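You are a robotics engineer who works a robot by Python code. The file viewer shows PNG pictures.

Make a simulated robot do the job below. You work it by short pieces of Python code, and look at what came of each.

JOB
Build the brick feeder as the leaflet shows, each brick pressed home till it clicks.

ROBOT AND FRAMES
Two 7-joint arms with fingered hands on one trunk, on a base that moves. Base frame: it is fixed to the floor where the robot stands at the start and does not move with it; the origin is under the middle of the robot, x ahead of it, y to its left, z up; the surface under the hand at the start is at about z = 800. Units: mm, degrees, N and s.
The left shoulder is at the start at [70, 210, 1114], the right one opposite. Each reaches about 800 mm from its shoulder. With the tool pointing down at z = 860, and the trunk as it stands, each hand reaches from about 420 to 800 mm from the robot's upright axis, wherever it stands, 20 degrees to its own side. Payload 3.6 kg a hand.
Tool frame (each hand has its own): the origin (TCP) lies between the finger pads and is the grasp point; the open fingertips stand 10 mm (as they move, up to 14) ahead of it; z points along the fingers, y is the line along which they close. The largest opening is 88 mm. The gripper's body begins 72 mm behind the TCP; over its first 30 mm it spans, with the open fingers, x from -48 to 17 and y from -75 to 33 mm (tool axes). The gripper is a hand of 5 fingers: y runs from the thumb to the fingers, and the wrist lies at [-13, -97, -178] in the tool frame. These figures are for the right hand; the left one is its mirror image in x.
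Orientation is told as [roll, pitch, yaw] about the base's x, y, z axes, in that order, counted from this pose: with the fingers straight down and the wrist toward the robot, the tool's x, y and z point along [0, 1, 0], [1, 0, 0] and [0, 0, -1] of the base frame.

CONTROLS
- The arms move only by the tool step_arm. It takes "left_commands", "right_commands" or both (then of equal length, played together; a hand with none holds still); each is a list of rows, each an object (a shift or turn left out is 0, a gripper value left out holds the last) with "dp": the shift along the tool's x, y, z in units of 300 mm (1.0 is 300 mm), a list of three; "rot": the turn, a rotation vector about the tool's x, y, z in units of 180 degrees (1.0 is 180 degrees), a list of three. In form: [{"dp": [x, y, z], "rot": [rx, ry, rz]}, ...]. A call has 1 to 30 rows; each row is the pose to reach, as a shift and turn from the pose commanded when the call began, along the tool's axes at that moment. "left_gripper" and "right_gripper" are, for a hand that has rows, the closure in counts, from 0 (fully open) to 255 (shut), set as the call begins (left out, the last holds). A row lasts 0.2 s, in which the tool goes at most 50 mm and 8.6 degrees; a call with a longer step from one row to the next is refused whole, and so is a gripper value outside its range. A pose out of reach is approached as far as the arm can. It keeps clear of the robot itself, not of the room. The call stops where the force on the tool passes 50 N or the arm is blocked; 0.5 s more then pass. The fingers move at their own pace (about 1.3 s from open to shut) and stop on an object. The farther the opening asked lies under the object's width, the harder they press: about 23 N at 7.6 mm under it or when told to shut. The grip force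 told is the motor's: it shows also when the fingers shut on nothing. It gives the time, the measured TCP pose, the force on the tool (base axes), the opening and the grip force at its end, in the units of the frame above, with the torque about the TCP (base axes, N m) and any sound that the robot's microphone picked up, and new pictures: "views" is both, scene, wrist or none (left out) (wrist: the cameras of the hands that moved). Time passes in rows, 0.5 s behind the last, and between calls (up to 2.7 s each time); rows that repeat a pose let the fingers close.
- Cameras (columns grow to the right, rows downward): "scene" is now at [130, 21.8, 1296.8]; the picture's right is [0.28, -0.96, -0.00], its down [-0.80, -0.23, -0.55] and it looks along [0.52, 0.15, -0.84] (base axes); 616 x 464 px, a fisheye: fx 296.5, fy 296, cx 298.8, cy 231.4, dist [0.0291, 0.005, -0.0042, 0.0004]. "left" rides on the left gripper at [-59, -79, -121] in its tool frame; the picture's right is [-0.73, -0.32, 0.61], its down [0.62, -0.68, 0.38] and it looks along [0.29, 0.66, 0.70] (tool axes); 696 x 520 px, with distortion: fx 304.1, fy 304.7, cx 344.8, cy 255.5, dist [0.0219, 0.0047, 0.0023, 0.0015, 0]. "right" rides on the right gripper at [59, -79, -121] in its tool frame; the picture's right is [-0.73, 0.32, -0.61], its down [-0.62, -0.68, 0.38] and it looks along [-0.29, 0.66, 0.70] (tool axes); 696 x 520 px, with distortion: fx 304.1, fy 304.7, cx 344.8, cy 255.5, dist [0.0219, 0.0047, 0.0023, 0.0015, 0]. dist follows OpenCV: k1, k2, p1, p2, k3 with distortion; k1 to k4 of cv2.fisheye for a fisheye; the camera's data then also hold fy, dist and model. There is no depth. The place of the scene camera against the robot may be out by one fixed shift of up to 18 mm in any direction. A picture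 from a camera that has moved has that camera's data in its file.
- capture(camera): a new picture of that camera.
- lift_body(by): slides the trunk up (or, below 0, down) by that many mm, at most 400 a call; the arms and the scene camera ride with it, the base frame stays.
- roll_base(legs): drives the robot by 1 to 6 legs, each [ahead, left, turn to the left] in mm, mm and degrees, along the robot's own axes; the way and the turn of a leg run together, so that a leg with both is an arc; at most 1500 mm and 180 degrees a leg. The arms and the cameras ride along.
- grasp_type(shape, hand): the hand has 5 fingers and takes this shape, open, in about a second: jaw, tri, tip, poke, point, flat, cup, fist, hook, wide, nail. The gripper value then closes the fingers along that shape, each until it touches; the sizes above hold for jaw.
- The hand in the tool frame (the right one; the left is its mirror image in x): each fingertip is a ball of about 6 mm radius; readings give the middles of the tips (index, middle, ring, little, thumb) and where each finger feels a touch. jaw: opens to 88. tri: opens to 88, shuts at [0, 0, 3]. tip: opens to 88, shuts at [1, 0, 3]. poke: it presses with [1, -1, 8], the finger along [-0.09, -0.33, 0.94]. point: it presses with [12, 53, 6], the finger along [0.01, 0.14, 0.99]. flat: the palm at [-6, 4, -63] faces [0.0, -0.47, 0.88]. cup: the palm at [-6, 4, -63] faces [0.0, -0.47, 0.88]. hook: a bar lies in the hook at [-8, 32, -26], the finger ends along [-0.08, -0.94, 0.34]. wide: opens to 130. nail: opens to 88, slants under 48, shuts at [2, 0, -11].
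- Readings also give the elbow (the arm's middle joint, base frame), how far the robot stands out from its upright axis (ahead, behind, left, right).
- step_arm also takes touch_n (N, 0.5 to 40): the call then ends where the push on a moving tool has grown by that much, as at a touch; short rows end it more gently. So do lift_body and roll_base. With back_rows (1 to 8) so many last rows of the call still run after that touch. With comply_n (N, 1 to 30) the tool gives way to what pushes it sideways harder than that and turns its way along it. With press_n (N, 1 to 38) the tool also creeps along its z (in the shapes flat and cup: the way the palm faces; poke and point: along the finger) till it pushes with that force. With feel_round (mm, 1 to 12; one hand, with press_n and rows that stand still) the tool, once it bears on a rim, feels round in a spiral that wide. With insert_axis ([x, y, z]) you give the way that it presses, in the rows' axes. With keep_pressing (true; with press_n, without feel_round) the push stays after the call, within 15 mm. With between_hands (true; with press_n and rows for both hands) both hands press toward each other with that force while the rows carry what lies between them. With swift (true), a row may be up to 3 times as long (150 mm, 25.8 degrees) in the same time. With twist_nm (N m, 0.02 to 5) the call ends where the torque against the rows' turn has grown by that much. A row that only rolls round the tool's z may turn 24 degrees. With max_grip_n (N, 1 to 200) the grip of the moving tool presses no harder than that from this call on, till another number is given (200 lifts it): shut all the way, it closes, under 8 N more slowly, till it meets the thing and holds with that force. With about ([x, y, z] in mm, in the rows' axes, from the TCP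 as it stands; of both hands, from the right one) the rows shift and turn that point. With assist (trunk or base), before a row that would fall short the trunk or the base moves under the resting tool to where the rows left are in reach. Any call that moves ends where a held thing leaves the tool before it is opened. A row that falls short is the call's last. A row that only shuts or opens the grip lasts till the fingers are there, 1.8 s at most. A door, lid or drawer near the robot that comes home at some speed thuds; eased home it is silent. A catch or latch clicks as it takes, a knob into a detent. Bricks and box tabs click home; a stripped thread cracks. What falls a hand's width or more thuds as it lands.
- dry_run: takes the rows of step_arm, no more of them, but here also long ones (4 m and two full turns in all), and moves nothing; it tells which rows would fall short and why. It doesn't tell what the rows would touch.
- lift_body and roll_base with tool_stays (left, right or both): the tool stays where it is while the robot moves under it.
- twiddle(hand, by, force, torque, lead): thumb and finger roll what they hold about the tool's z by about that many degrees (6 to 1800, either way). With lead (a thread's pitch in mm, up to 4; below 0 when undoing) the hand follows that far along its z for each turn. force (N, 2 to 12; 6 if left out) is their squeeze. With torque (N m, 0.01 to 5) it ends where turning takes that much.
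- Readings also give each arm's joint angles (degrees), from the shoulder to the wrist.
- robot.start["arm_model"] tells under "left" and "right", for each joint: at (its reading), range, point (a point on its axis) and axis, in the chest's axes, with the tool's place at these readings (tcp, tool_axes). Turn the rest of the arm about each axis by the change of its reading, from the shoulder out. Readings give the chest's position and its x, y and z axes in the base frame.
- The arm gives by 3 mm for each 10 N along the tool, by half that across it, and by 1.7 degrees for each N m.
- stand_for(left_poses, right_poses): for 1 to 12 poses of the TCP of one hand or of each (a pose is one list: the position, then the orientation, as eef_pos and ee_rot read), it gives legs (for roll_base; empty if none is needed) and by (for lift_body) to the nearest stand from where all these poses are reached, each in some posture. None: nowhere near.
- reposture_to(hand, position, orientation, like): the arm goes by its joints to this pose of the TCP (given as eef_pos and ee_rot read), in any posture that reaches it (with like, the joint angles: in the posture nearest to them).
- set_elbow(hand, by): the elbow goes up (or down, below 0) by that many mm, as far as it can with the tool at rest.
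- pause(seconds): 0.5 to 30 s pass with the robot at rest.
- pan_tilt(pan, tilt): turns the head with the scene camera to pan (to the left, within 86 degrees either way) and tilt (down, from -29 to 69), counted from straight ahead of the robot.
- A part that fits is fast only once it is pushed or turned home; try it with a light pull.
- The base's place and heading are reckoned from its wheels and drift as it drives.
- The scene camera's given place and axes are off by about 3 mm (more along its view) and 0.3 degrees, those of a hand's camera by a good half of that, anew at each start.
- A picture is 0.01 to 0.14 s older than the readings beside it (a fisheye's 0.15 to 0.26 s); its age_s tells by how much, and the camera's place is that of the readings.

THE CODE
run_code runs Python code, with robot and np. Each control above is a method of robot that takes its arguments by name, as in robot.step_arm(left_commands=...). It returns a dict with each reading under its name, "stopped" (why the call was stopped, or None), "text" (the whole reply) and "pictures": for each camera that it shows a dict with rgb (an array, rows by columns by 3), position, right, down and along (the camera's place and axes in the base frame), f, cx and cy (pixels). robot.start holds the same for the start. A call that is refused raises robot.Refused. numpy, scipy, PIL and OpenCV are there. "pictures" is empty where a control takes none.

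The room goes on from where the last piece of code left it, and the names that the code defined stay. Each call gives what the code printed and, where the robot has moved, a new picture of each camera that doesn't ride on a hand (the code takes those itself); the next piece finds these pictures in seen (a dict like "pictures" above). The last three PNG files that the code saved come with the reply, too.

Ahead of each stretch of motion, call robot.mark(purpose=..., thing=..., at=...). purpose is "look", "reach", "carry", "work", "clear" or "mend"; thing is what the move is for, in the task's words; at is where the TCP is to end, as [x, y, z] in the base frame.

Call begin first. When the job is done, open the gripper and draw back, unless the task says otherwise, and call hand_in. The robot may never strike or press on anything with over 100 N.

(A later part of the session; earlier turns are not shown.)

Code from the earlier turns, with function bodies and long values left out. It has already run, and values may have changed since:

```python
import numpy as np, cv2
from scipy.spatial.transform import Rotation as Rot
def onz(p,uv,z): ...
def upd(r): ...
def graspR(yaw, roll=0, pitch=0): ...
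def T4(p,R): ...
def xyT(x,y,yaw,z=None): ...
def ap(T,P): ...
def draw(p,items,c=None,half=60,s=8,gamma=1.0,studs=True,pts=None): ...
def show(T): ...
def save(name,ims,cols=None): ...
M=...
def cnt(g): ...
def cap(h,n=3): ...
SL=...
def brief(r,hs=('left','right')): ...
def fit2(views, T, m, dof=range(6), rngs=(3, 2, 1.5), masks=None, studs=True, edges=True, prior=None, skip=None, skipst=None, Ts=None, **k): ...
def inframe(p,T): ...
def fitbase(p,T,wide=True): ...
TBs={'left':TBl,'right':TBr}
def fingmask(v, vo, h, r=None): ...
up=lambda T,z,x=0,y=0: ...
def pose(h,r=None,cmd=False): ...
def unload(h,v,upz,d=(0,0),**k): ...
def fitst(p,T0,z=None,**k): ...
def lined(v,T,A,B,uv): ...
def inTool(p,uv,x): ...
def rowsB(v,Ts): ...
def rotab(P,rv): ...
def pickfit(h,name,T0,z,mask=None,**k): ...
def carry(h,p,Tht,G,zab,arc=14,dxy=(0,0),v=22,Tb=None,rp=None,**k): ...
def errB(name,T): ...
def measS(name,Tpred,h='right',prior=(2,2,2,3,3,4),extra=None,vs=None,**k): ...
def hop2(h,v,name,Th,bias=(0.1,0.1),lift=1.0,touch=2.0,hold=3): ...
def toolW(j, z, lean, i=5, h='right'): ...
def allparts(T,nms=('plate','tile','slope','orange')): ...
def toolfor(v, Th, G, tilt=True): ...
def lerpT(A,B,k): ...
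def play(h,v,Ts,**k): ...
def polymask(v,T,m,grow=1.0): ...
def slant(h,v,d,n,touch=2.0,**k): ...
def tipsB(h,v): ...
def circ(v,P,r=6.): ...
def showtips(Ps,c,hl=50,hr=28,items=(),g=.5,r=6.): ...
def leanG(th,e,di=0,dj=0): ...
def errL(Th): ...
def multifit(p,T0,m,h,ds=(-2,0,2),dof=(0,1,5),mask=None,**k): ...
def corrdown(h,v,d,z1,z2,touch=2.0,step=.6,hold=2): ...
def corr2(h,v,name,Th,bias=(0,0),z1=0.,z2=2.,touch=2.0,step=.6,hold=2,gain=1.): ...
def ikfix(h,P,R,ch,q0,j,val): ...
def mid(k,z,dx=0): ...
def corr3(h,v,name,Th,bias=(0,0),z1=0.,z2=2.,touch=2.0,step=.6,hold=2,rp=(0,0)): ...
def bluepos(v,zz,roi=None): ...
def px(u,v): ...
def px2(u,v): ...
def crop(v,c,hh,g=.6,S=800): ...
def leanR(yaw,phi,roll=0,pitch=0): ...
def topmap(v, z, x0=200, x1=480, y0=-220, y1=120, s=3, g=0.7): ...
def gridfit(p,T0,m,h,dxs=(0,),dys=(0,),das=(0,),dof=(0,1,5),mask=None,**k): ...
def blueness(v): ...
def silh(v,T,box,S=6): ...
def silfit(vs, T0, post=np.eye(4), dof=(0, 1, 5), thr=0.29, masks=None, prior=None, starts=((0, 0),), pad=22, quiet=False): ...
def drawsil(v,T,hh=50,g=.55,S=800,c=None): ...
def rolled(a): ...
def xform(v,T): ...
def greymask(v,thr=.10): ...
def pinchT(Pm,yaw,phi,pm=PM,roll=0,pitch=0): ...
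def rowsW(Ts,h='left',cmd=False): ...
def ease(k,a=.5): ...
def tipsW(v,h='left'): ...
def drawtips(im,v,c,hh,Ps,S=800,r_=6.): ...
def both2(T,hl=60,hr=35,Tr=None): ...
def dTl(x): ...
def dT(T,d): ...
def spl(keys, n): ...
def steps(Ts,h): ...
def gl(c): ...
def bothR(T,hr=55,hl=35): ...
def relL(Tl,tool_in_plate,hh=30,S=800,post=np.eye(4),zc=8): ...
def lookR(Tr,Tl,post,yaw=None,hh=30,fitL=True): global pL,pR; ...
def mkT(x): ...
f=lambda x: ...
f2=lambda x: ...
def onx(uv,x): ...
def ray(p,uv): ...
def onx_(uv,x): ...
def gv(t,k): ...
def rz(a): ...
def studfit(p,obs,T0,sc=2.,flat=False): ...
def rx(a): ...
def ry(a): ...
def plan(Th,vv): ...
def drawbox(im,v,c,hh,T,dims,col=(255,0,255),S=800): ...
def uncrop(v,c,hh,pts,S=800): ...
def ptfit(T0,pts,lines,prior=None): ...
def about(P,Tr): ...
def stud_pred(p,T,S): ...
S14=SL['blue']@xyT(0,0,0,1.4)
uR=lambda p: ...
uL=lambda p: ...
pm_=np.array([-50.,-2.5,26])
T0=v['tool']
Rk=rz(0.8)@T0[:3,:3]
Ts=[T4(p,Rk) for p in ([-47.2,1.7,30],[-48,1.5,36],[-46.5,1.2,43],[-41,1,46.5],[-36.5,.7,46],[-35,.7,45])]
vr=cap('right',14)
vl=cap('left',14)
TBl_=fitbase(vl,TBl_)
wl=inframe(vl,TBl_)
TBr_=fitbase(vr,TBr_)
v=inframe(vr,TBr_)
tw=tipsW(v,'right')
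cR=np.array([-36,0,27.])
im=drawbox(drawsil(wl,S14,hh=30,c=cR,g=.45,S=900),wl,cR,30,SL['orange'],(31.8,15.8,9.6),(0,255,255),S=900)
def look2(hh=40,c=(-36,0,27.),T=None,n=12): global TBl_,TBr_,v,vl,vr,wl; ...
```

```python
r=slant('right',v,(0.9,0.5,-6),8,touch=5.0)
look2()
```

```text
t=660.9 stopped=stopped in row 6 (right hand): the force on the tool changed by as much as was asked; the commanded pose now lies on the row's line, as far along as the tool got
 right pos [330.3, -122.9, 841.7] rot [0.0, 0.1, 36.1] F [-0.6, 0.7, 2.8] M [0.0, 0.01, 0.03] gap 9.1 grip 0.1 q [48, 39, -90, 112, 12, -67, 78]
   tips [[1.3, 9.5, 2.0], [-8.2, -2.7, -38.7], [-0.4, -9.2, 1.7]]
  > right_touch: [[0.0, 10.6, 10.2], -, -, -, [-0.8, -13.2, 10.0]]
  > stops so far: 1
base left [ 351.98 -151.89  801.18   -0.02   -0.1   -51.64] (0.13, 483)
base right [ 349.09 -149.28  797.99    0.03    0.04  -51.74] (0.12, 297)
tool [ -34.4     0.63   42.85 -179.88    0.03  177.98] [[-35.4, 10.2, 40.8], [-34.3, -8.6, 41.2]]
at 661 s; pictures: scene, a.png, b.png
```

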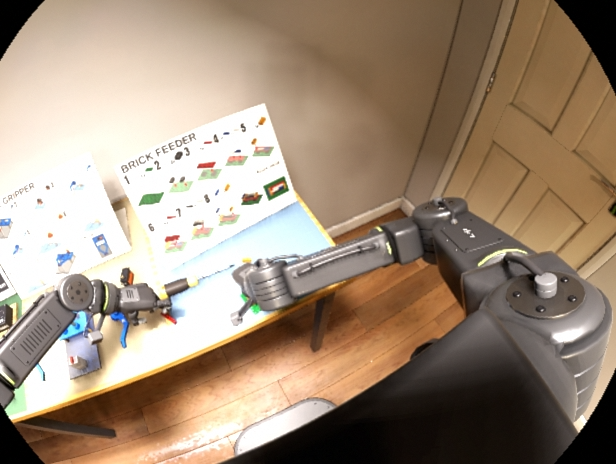

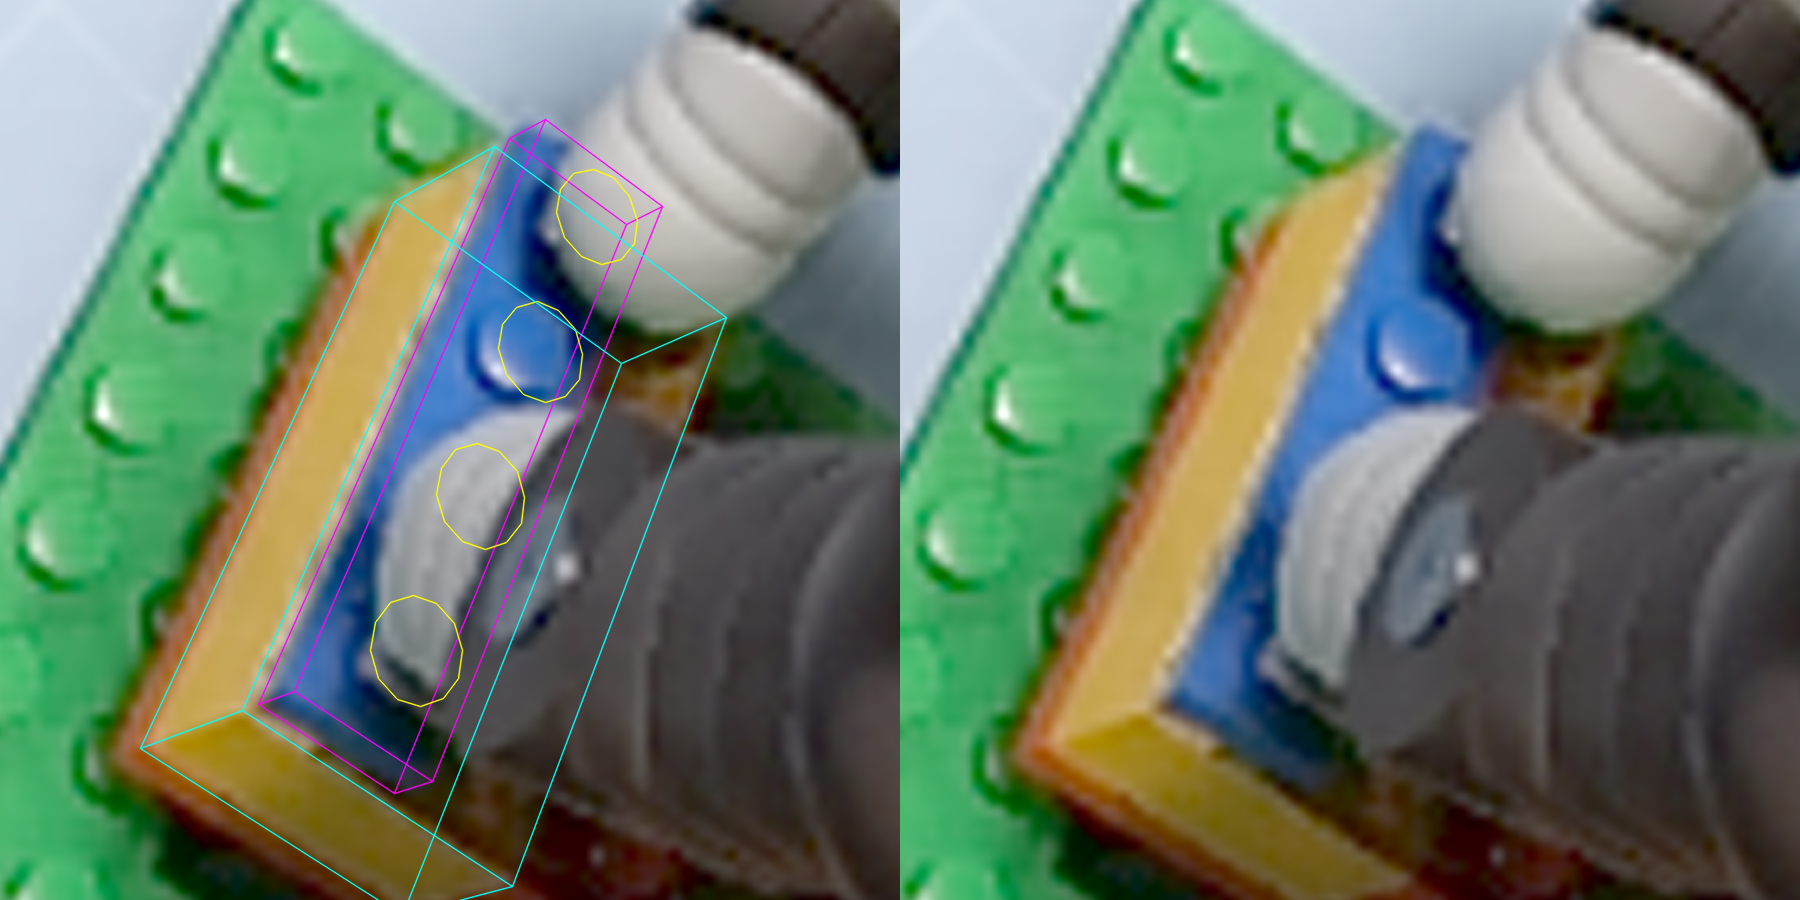

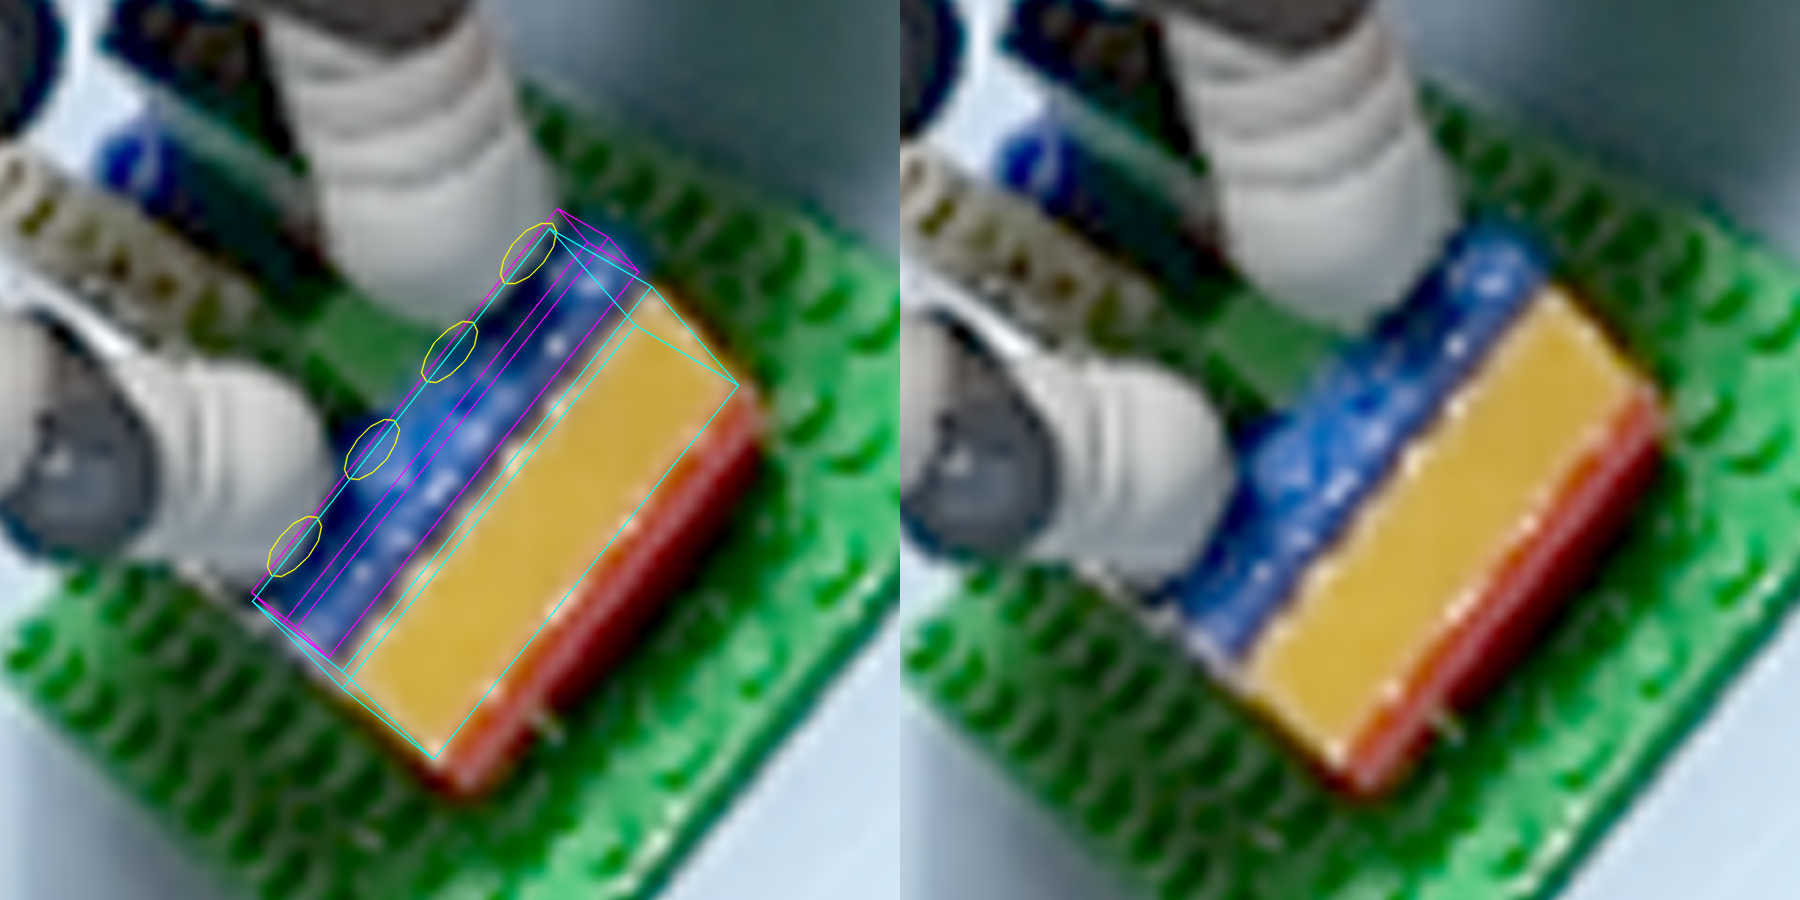

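```python
e=v['tool'][:3,:3].T@np.array([1.2,0,0])/300
rows=[{'dp':[float(x) for x in e*min(1,(k+1)/2)]} for k in range(13)]
r=upd(robot.step_arm(right_commands=rows,press_n=35)); brief(r,('right',))
look2()
```

```text
t=663.8 stopped=None
 right pos [327.0, -124.5, 836.2] rot [0.3, 0.0, 36.3] F [-7.0, -5.1, 32.5] M [-0.13, 0.24, 0.03] gap 10.7 grip 4.8 q [47, 39, -90, 111, 11, -66, 78]
   tips [[2.4, 2.0, 0.7], [-6.3, -2.4, -47.9], [-1.7, -6.5, -0.8]]
  > right_mean force: [-3.78, -3.53, 31.5]
  > right_touch: [-, -, -, -, [1.0, -5.5, 7.0]]
  > heard: click
  > stops so far: 1
base left [ 351.77 -151.99  801.11   -0.03   -0.1   -50.93] (0.12, 463)
base right [ 350.28 -149.14  799.02    0.04    0.04  -51.04] (0.12, 294)
tool [-36.42  -1.05  37.69 179.95  -0.15 177.42] [[-38.7, 1.1, 37.0], [-35.0, -7.6, 38.5]]
at 664 s; pictures: scene, a.png, b.png
```

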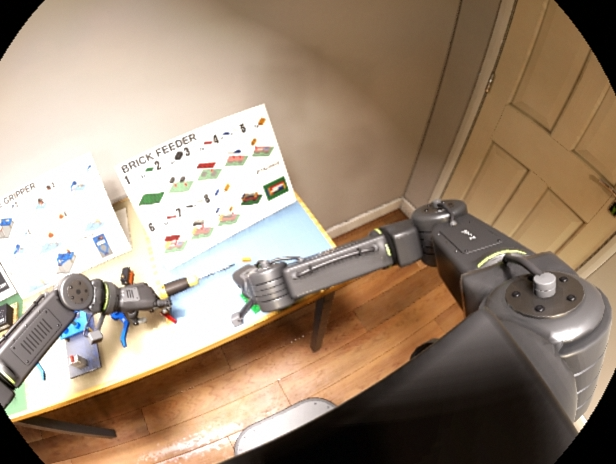

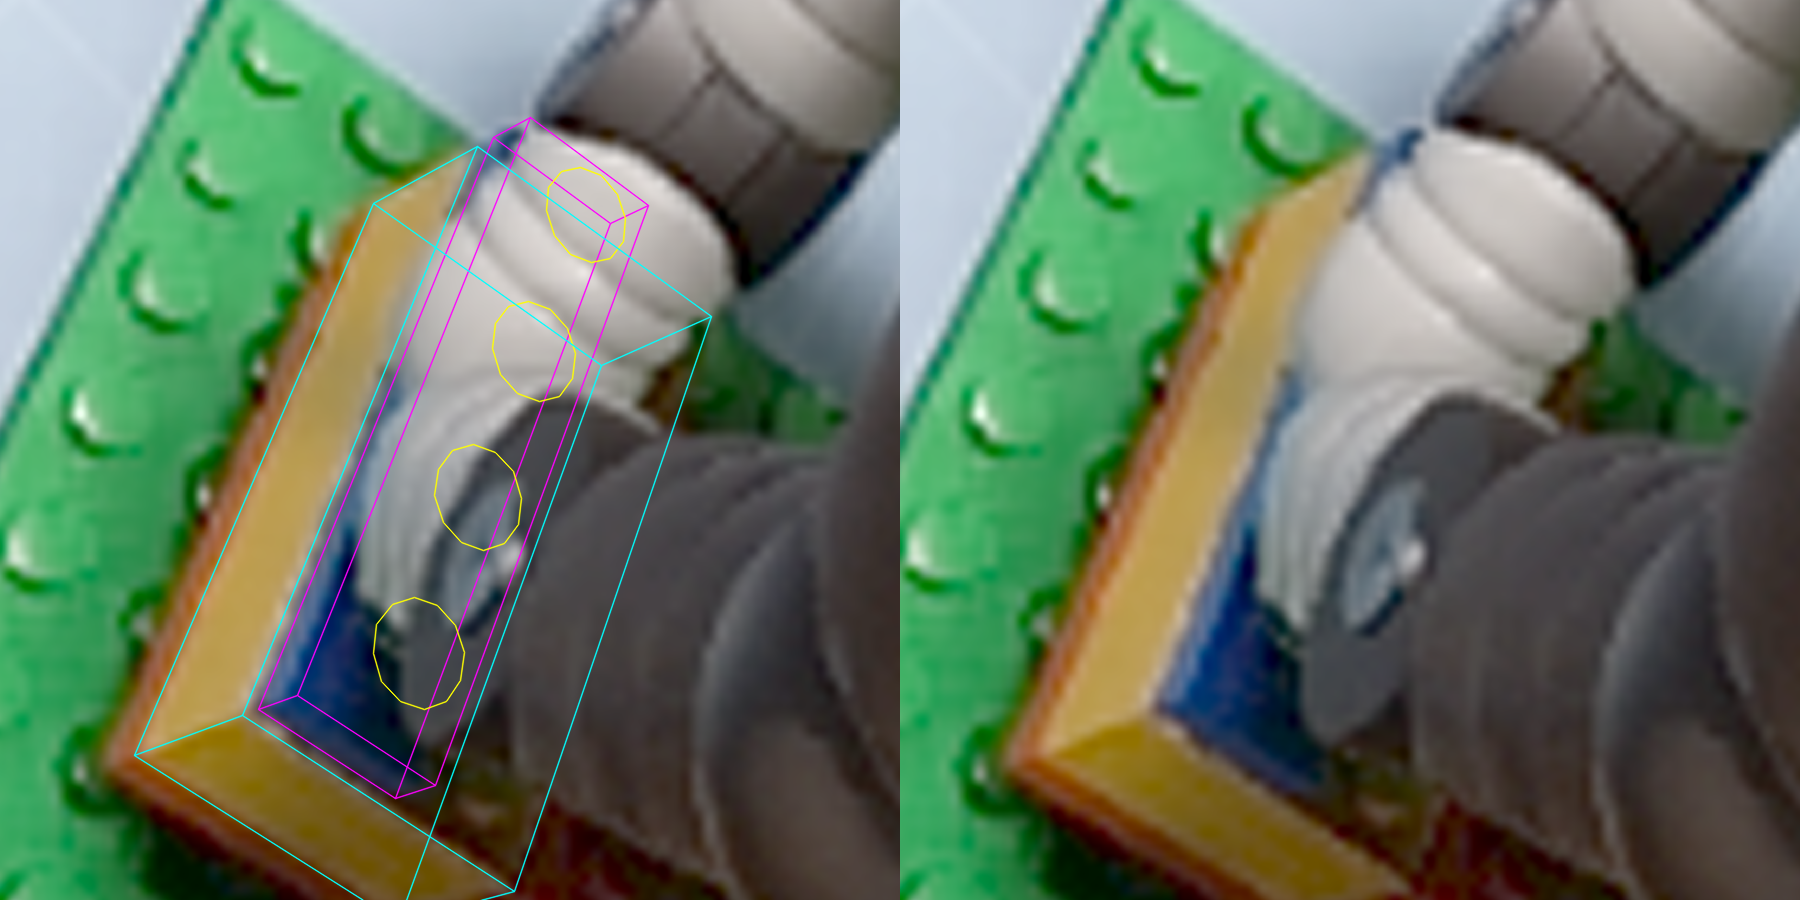

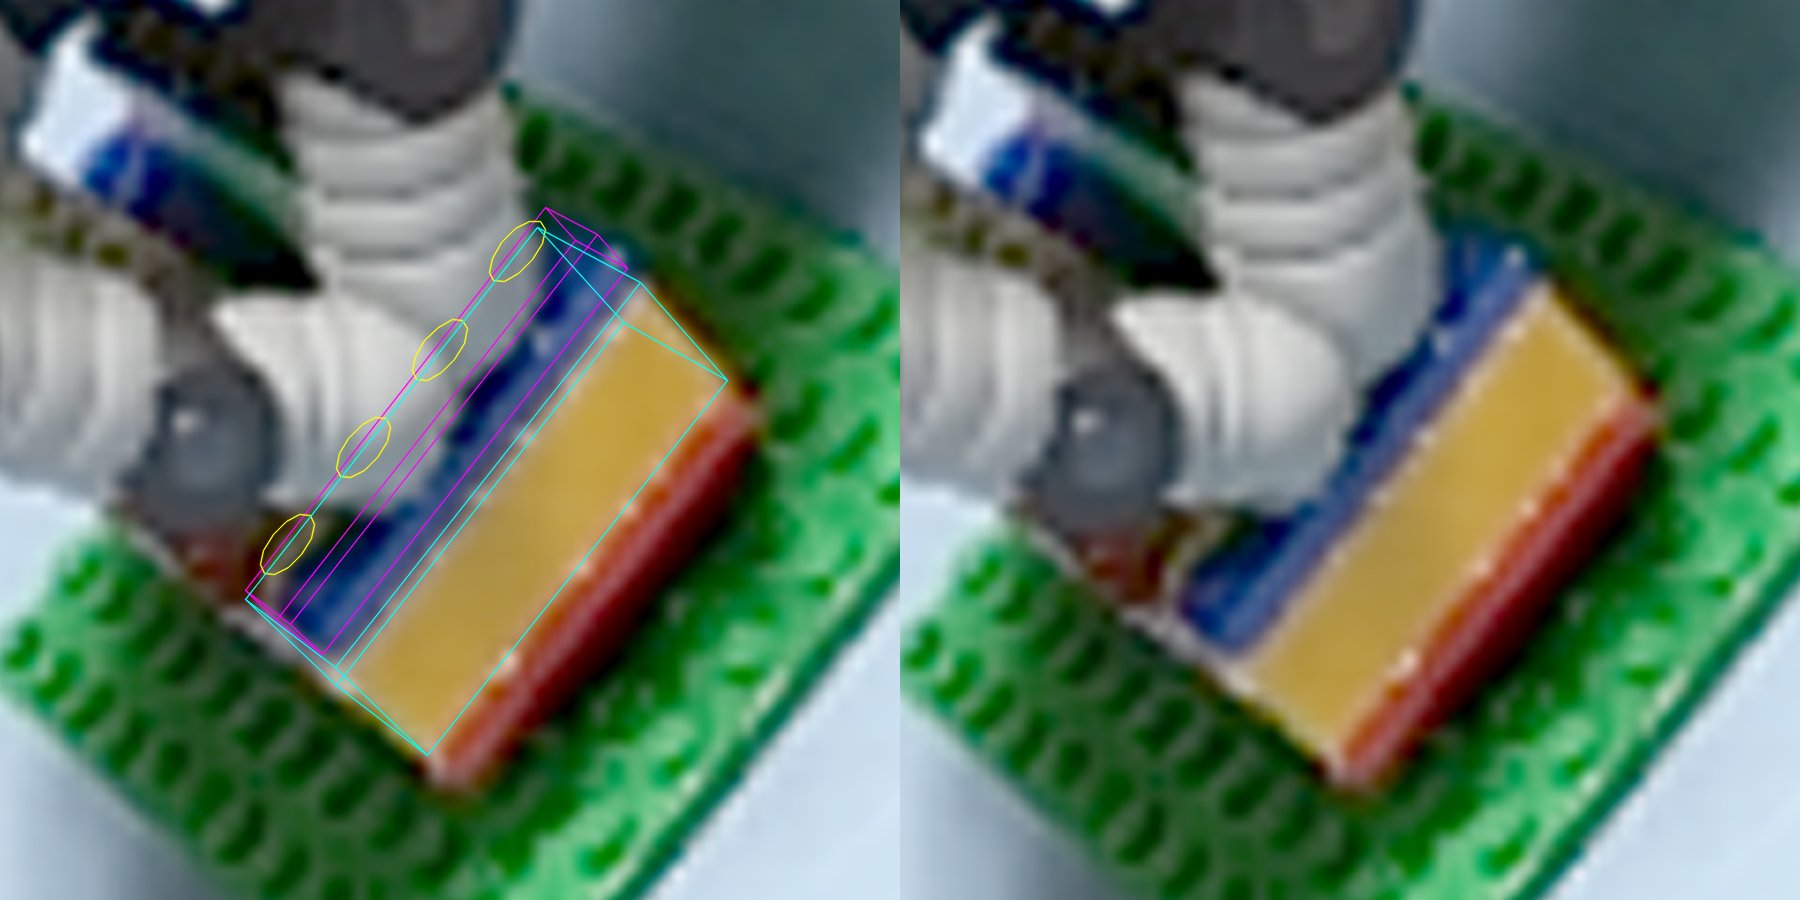

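```python
p0,Ra=pose('right')
robot.mark(purpose='clear',thing='blue 1x4 plate',at=[float(p0[0]),float(p0[1]),float(p0[2]+22)])
r=unload('right',v,22)
vr=cap('right',10); vl=cap('left',10); sc=robot.capture(camera='scene')['pictures']['scene']
save('a.png',[cv2.resize((255*(vr['rgb']/255.)**.7).astype(np.uint8),None,fx=2,fy=2,interpolation=cv2.INTER_CUBIC)])
save('b.png',[cv2.resize((255*(vl['rgb']/255.)**.7).astype(np.uint8),None,fx=2,fy=2,interpolation=cv2.INTER_CUBIC)])
```

```text
t=665.2 stopped=stopped in row 4 (right hand): the held thing left the tool; the commanded pose is now the measured one
 right pos [329.3, -123.8, 847.2] rot [0.1, 0.1, 36.2] F [-0.8, -0.5, -0.2] M [-0.01, 0.0, 0.03] gap 6.7 grip 0.1 q [47, 39, -89, 113, 12, -68, 78]
   tips [[1.2, 10.0, 3.1], [-6.3, -3.1, -40.2], [0.1, -10.6, 2.9]]
  > stops so far: 1
at 665 s; pictures: scene, a.png, b.png
```

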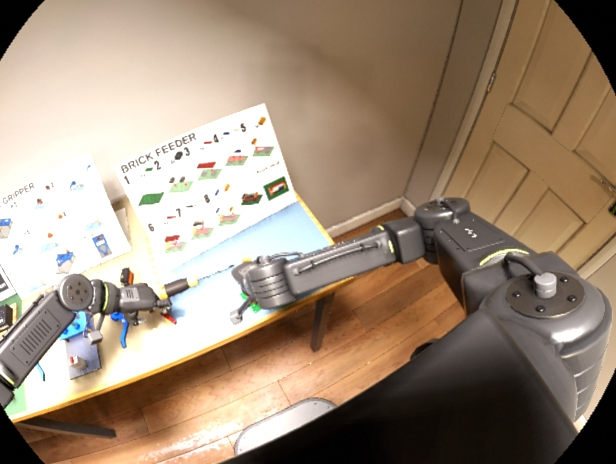

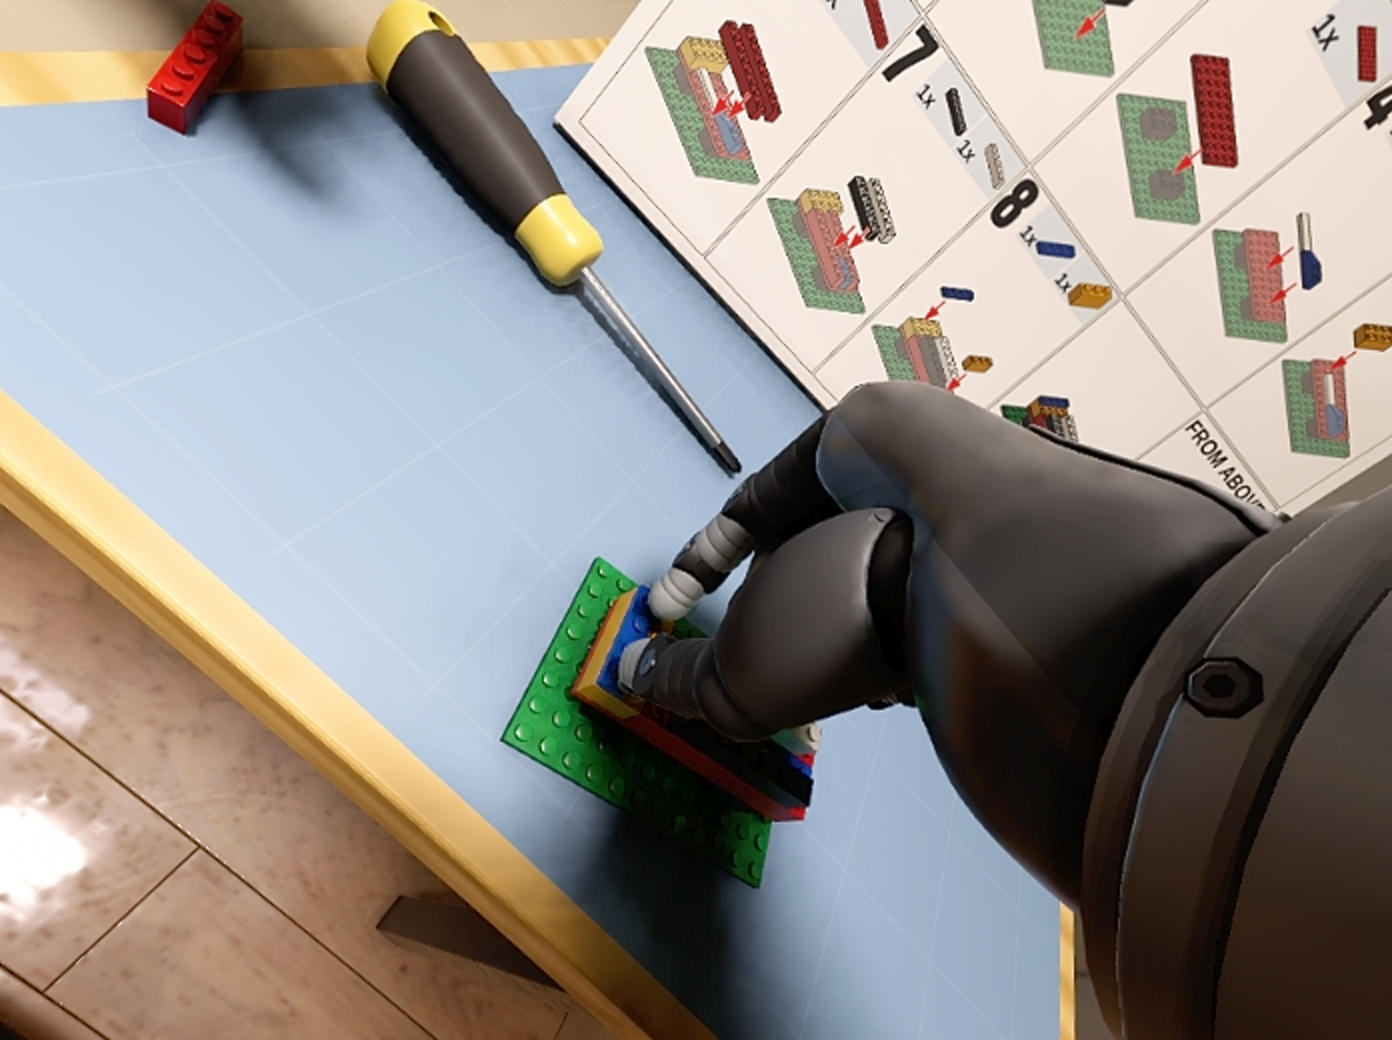

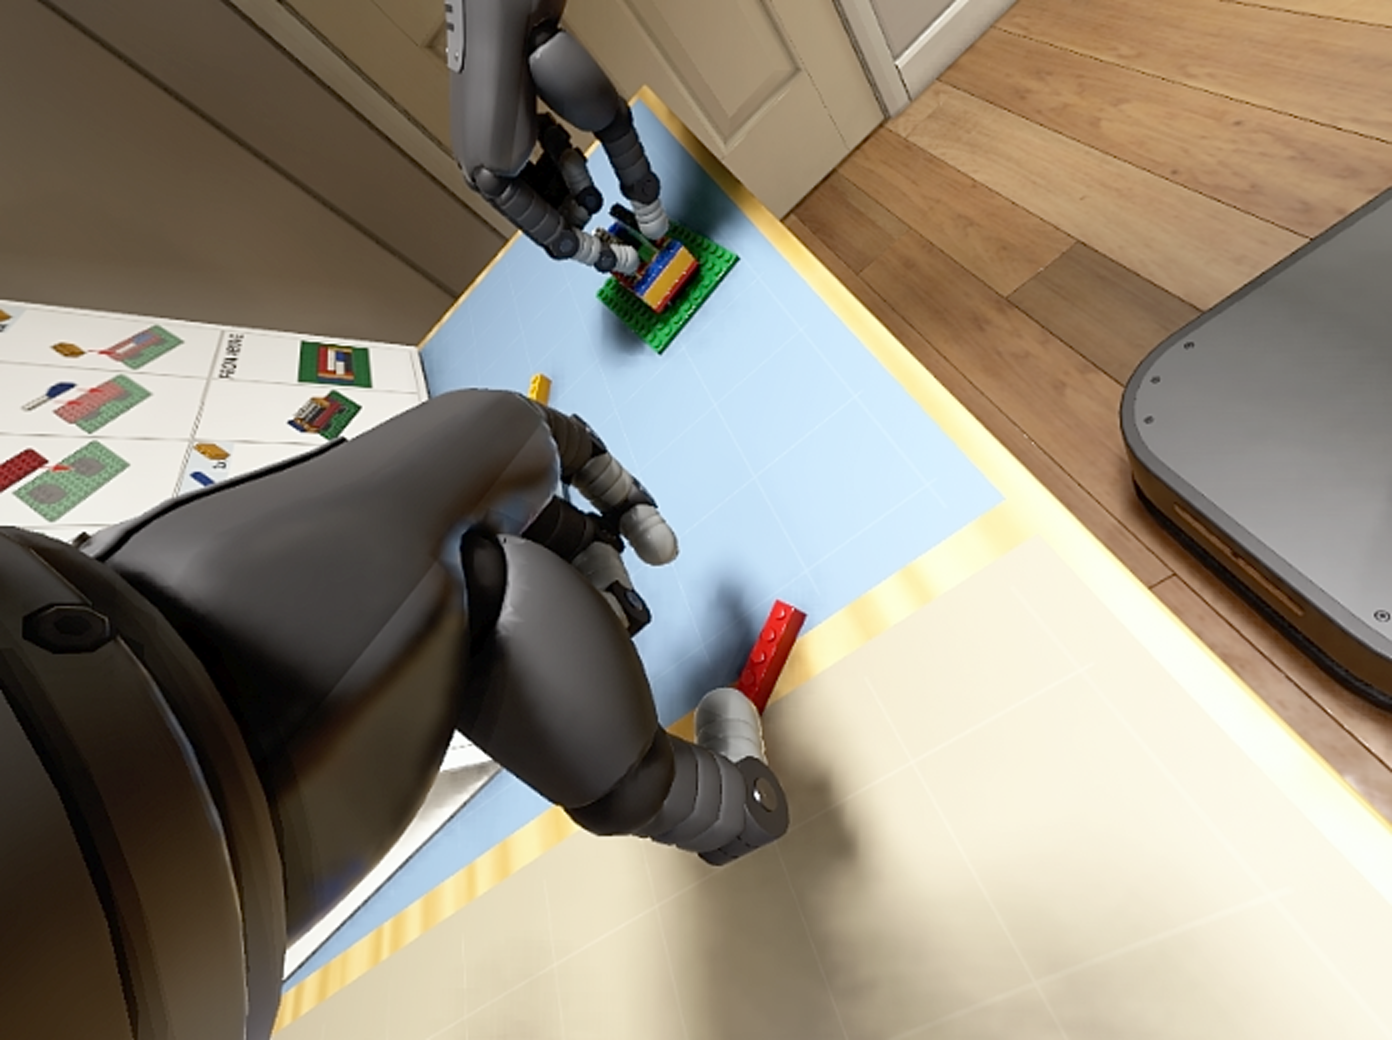

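```python
TBr_=fitbase(vr,TBr_); TBl_=fitbase(vl,TBl_); TBs['right']=TBr_; TBs['left']=TBl_
zr=TBr_[2,3]
h2=lambda p:np.array(p,float)/2-.25
print('leaflet',np.round(onz(vr,h2([(555,123),(690,260),(825,410)]),zr),1).tolist(),'driver tip',np.round(onz(vr,h2([(737,468)]),zr+4),1))
print('or3 left',np.round(onz(vl,h2([(539,376),(534,395)]),TBl_[2,3]+9.6),1).tolist())
T3=xyT(445,-109,81,TBl_[2,3])
save('a.png',[np.array(draw(vl,[(T3,M['or3'])],half=30,s=14,gamma=.8)),np.array(draw(sc,[(T3,M['or3'])],half=30,s=14,gamma=.8))])
print(M['or3']['l'],M['or3']['w'],M['or3']['h'])
```

```text
base right [ 352.52 -149.15  799.41    0.06    0.03  -51.65] (0.1, 298)
base left [ 354.86 -150.61  800.35   -0.05   -0.11  -51.66] (0.13, 480)
leaflet [[419.9, 111.8, 799.4], [471.9, 42.8, 799.4], [527.6, -48.7, 799.4]] driver tip [[432.1 -72.2 803.4]]
or3 left [[442.8, -114.5, 809.9], [443.9, -100.4, 809.9]]
23.8 7.8 9.6
at 665 s; pictures: a.png
```

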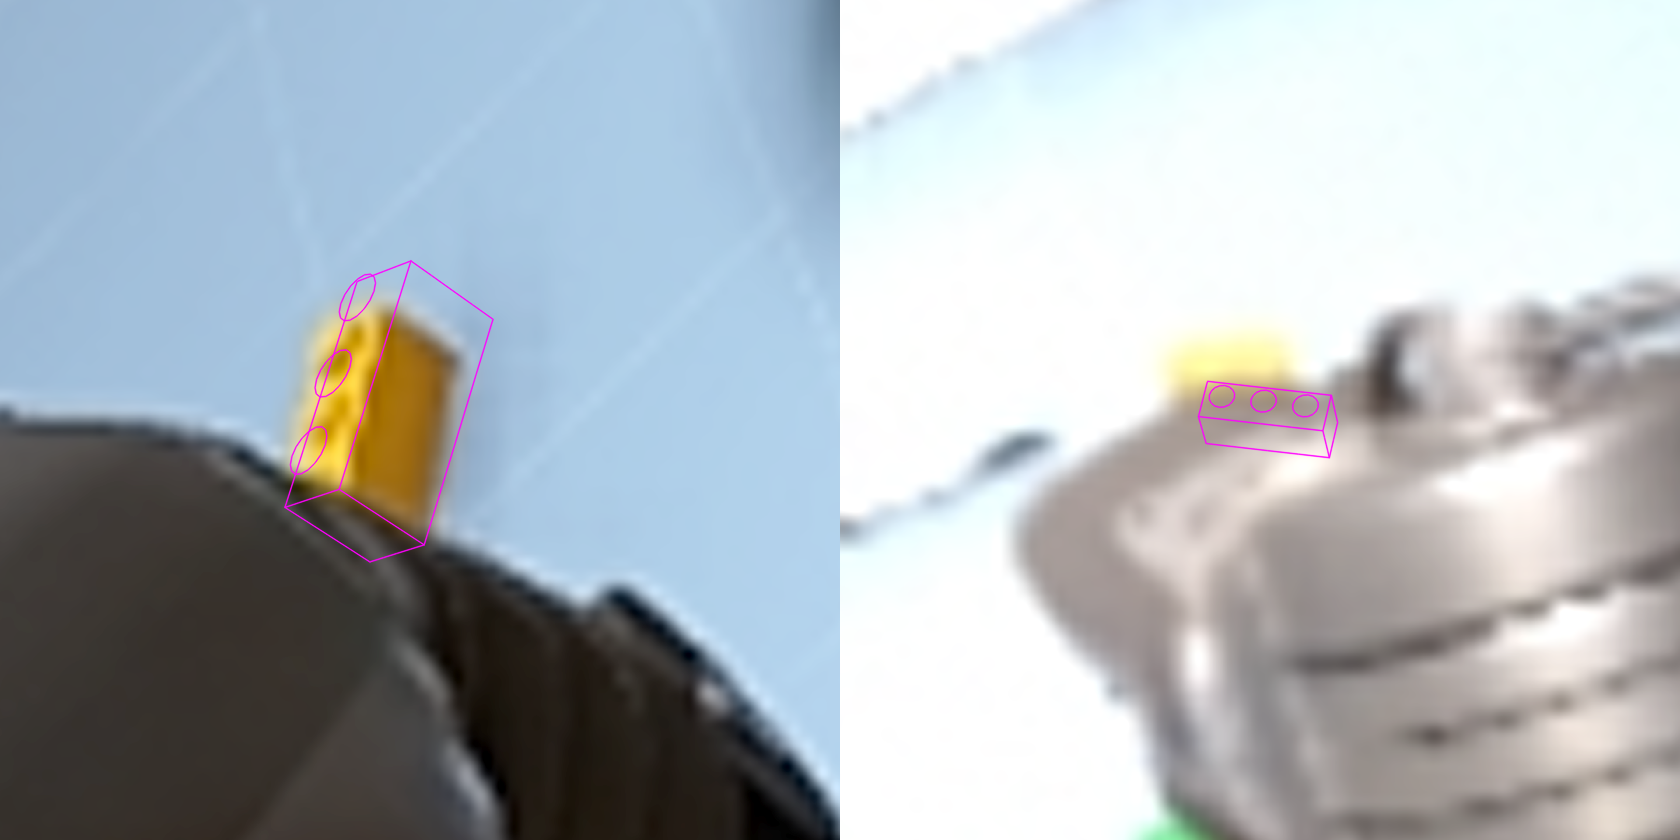

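```python
p0,Ra=pose('right')
robot.mark(purpose='reach',thing='orange 1x3 brick',at=[444,-105,811])
keys=[(0,*p0,36.2),(1,332,-122,855,39),(2,344,-117,860,45),(4,388,-108,858,60),(6,429,-105,845,75),(7,441,-105,838,79.5),(8,444,-105,835,81)]
Ts=[T4(k[:3],graspR(k[3])) for k in spl(keys,8)]
print(steps(Ts,'right')); rows=rowsW(Ts,'right'); d=robot.dry_run(right_commands=rows); print(d['text'][:100])
if d['text'].startswith('every'):
    r=upd(robot.step_arm(right_commands=rows,right_gripper=cnt(37),max_grip_n=7)); brief(r,('right',))
    p3,T3=pickfit('right','or3',xyT(444,-104,81,0),TBr_[2,3])
```

```text
(np.float64(23.905522589565688), np.float64(8.006756756756772))
every row is in reach
right fingertips at the last pose, as now bent (base frame): [[445.0, -95.0, 8
t=667.5 stopped=None
 right pos [444.1, -106.3, 834.3] rot [0.3, -0.1, 81.2] F [0.5, 0.2, 0.1] M [0.02, 0.01, 0.0] gap 33.7 grip 0.1 q [70, 35, -108, 78, 89, -22, -15]
   tips [[0.0, 24.0, 3.2], [-6.3, -3.1, -40.2], [-1.2, -24.3, 3.0]]
  > stops so far: 1
or3 [ 441.72 -105.46  799.41    0.      0.     90.57] (0.14, 61) tool in part [  1.67   0.87  35.34 179.91  -0.08  80.69]
at 668 s; pictures: scene, a.png
```

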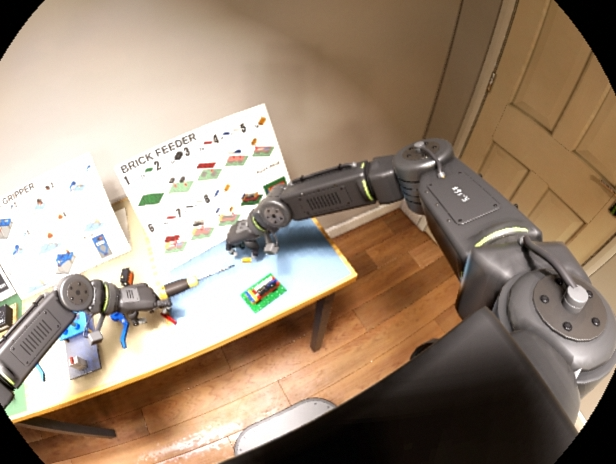

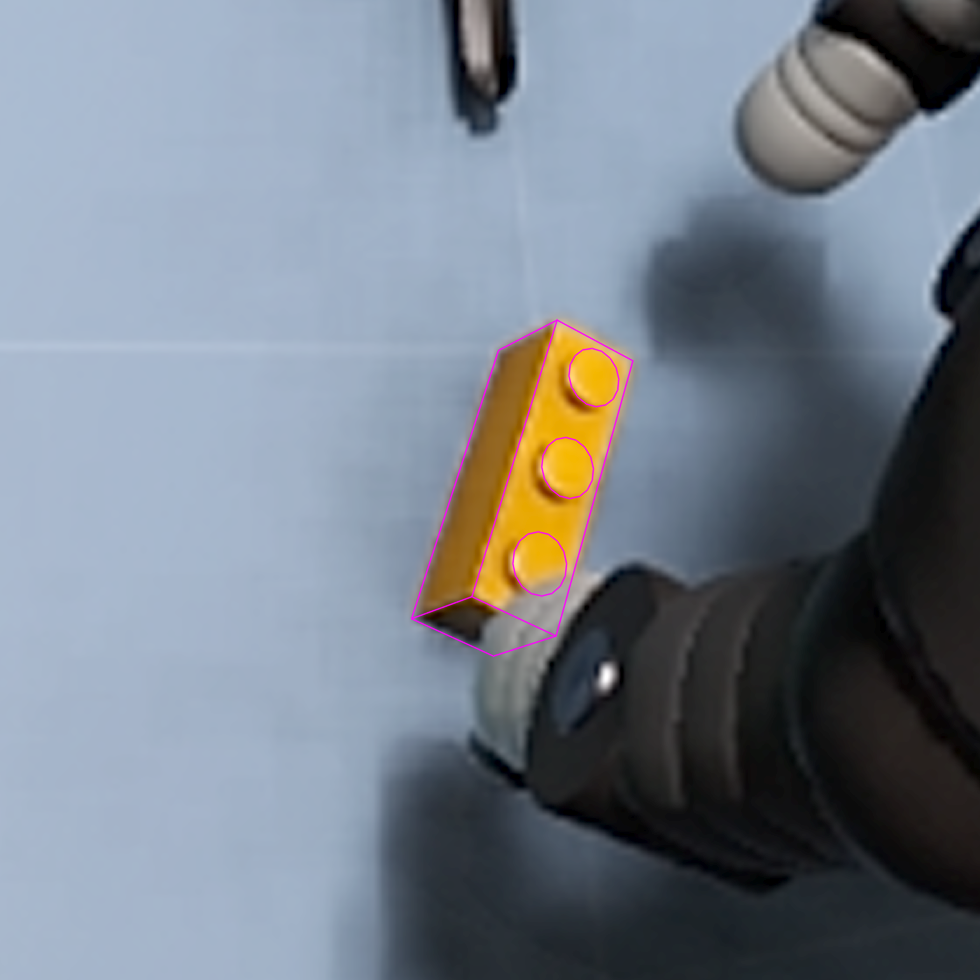

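```python
vr=p3
Tb_=fitbase(vr,TBr_)
T3,e=fit2([vr],up(T3,Tb_[2,3]-T3[2,3]),M['or3'],dof=(0,1,5),rngs=(3,2,1.5),masks=[fingmask(vr,vr,'right')]); print(show(T3),e,show(np.linalg.inv(T3)@vr['tool']))
T3z,e=fit2([vr],T3,M['or3'],dof=(0,1,2,5),rngs=(2,1.5),masks=[fingmask(vr,vr,'right')]); print(show(T3z),e)
save('a.png',[cv2.resize((255*(vr['rgb']/255.)**.7).astype(np.uint8),None,fx=2,fy=2,interpolation=cv2.INTER_CUBIC)])
```

```text
base right [ 349.85 -150.49  800.31    0.     -0.11  -51.55] (0.16, 252)
[ 441.3  -105.88  800.31    0.      0.     90.55] (0.2, 61) [  2.08   0.45  34.44 179.91  -0.08  80.71]
[ 442.22 -104.95  798.29    0.      0.     90.55] (0.11, 62)
at 668 s; pictures: a.png
```

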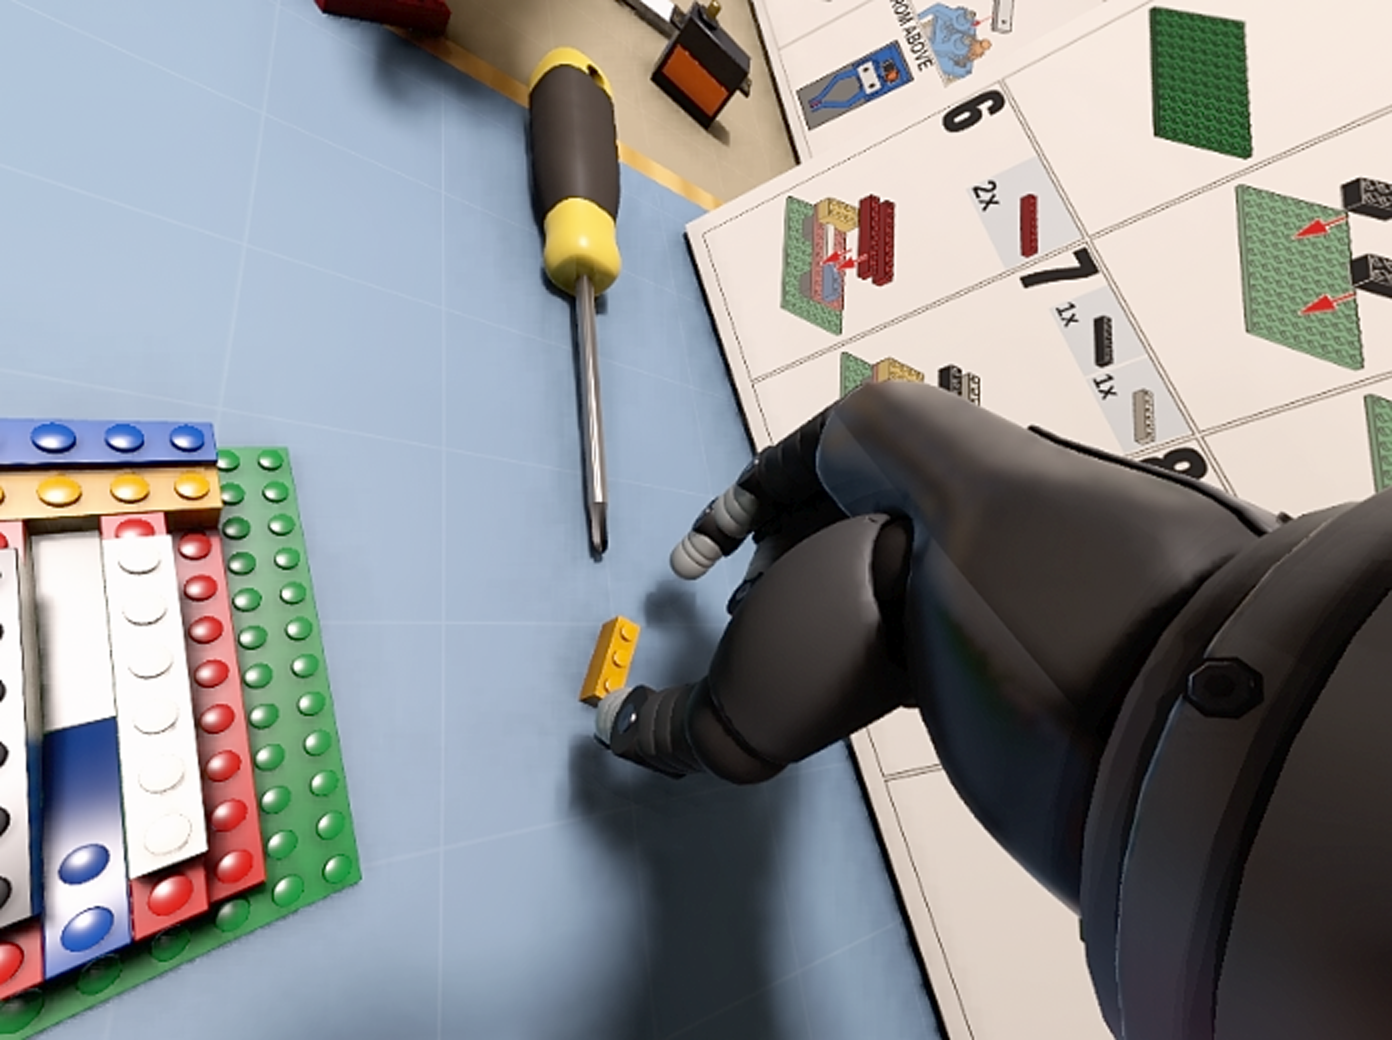

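```python
T3=xyT(441.8,-105.4,90.55,799.3)
v=inframe(vr,T3)
RP=Rot.from_euler('xyz',[180,0,90],degrees=True).as_matrix()
Tg=T4([0.8,0,12.2],RP); T0=v['tool']; Ts=[]
for kxy,kz in [(.4,.15),(.8,.42),(1,.7),(1,.9),(1,1)]:
    T=lerpT(T0,Tg,kxy); T[2,3]=T0[2,3]+(Tg[2,3]-T0[2,3])*kz; Ts.append(T)
r=play('right',v,Ts,right_gripper=cnt(33))
vr=cap('right',10); Tb_=fitbase(vr,Tb_)
mk=fingmask(vr,vr,'right')
T3=multifit(vr,T3,M['or3'],'right',dof=(0,1,2,5))
v=inframe(vr,T3); tw=tipsW(v,'right'); print(np.round(tw,1))
c=np.array([0,0,6.])
im=drawtips(drawbox(crop(v,c,60,.6,900)[0].copy(),v,c,60,np.eye(4),(23.8,7.8,9.6),S=900),v,c,60,tw,S=900)
save('a.png',[im])
```

```text
t=668.9 stopped=None
 right pos [445.5, -106.5, 811.0] rot [0.1, 0.1, 90.2] F [0.1, -0.5, 0.4] M [0.0, 0.0, 0.0] gap 32.9 grip 0.1 q [64, 33, -101, 70, 105, -28, -44]
   tips [[0.1, 22.6, 2.8], [-6.3, -3.1, -40.2], [0.7, -24.6, 3.4]]
  > right_touch: [[3.1, 24.5, 10.0], -, -, -, -]
  > stops so far: 1
base right [ 351.02 -149.41  798.83    0.02   -0.07  -51.6 ] (0.1, 255)
[ 443.12 -104.15  797.82    0.      0.     90.04] (0.08, 70) tool in part [  -0.48   -0.13   12.07 -179.93   -0.     90.2 ]
[[ 22.1   0.1   9.2]
 [-25.1   0.5   8.7]]
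at 669 s; pictures: scene, a.png
```

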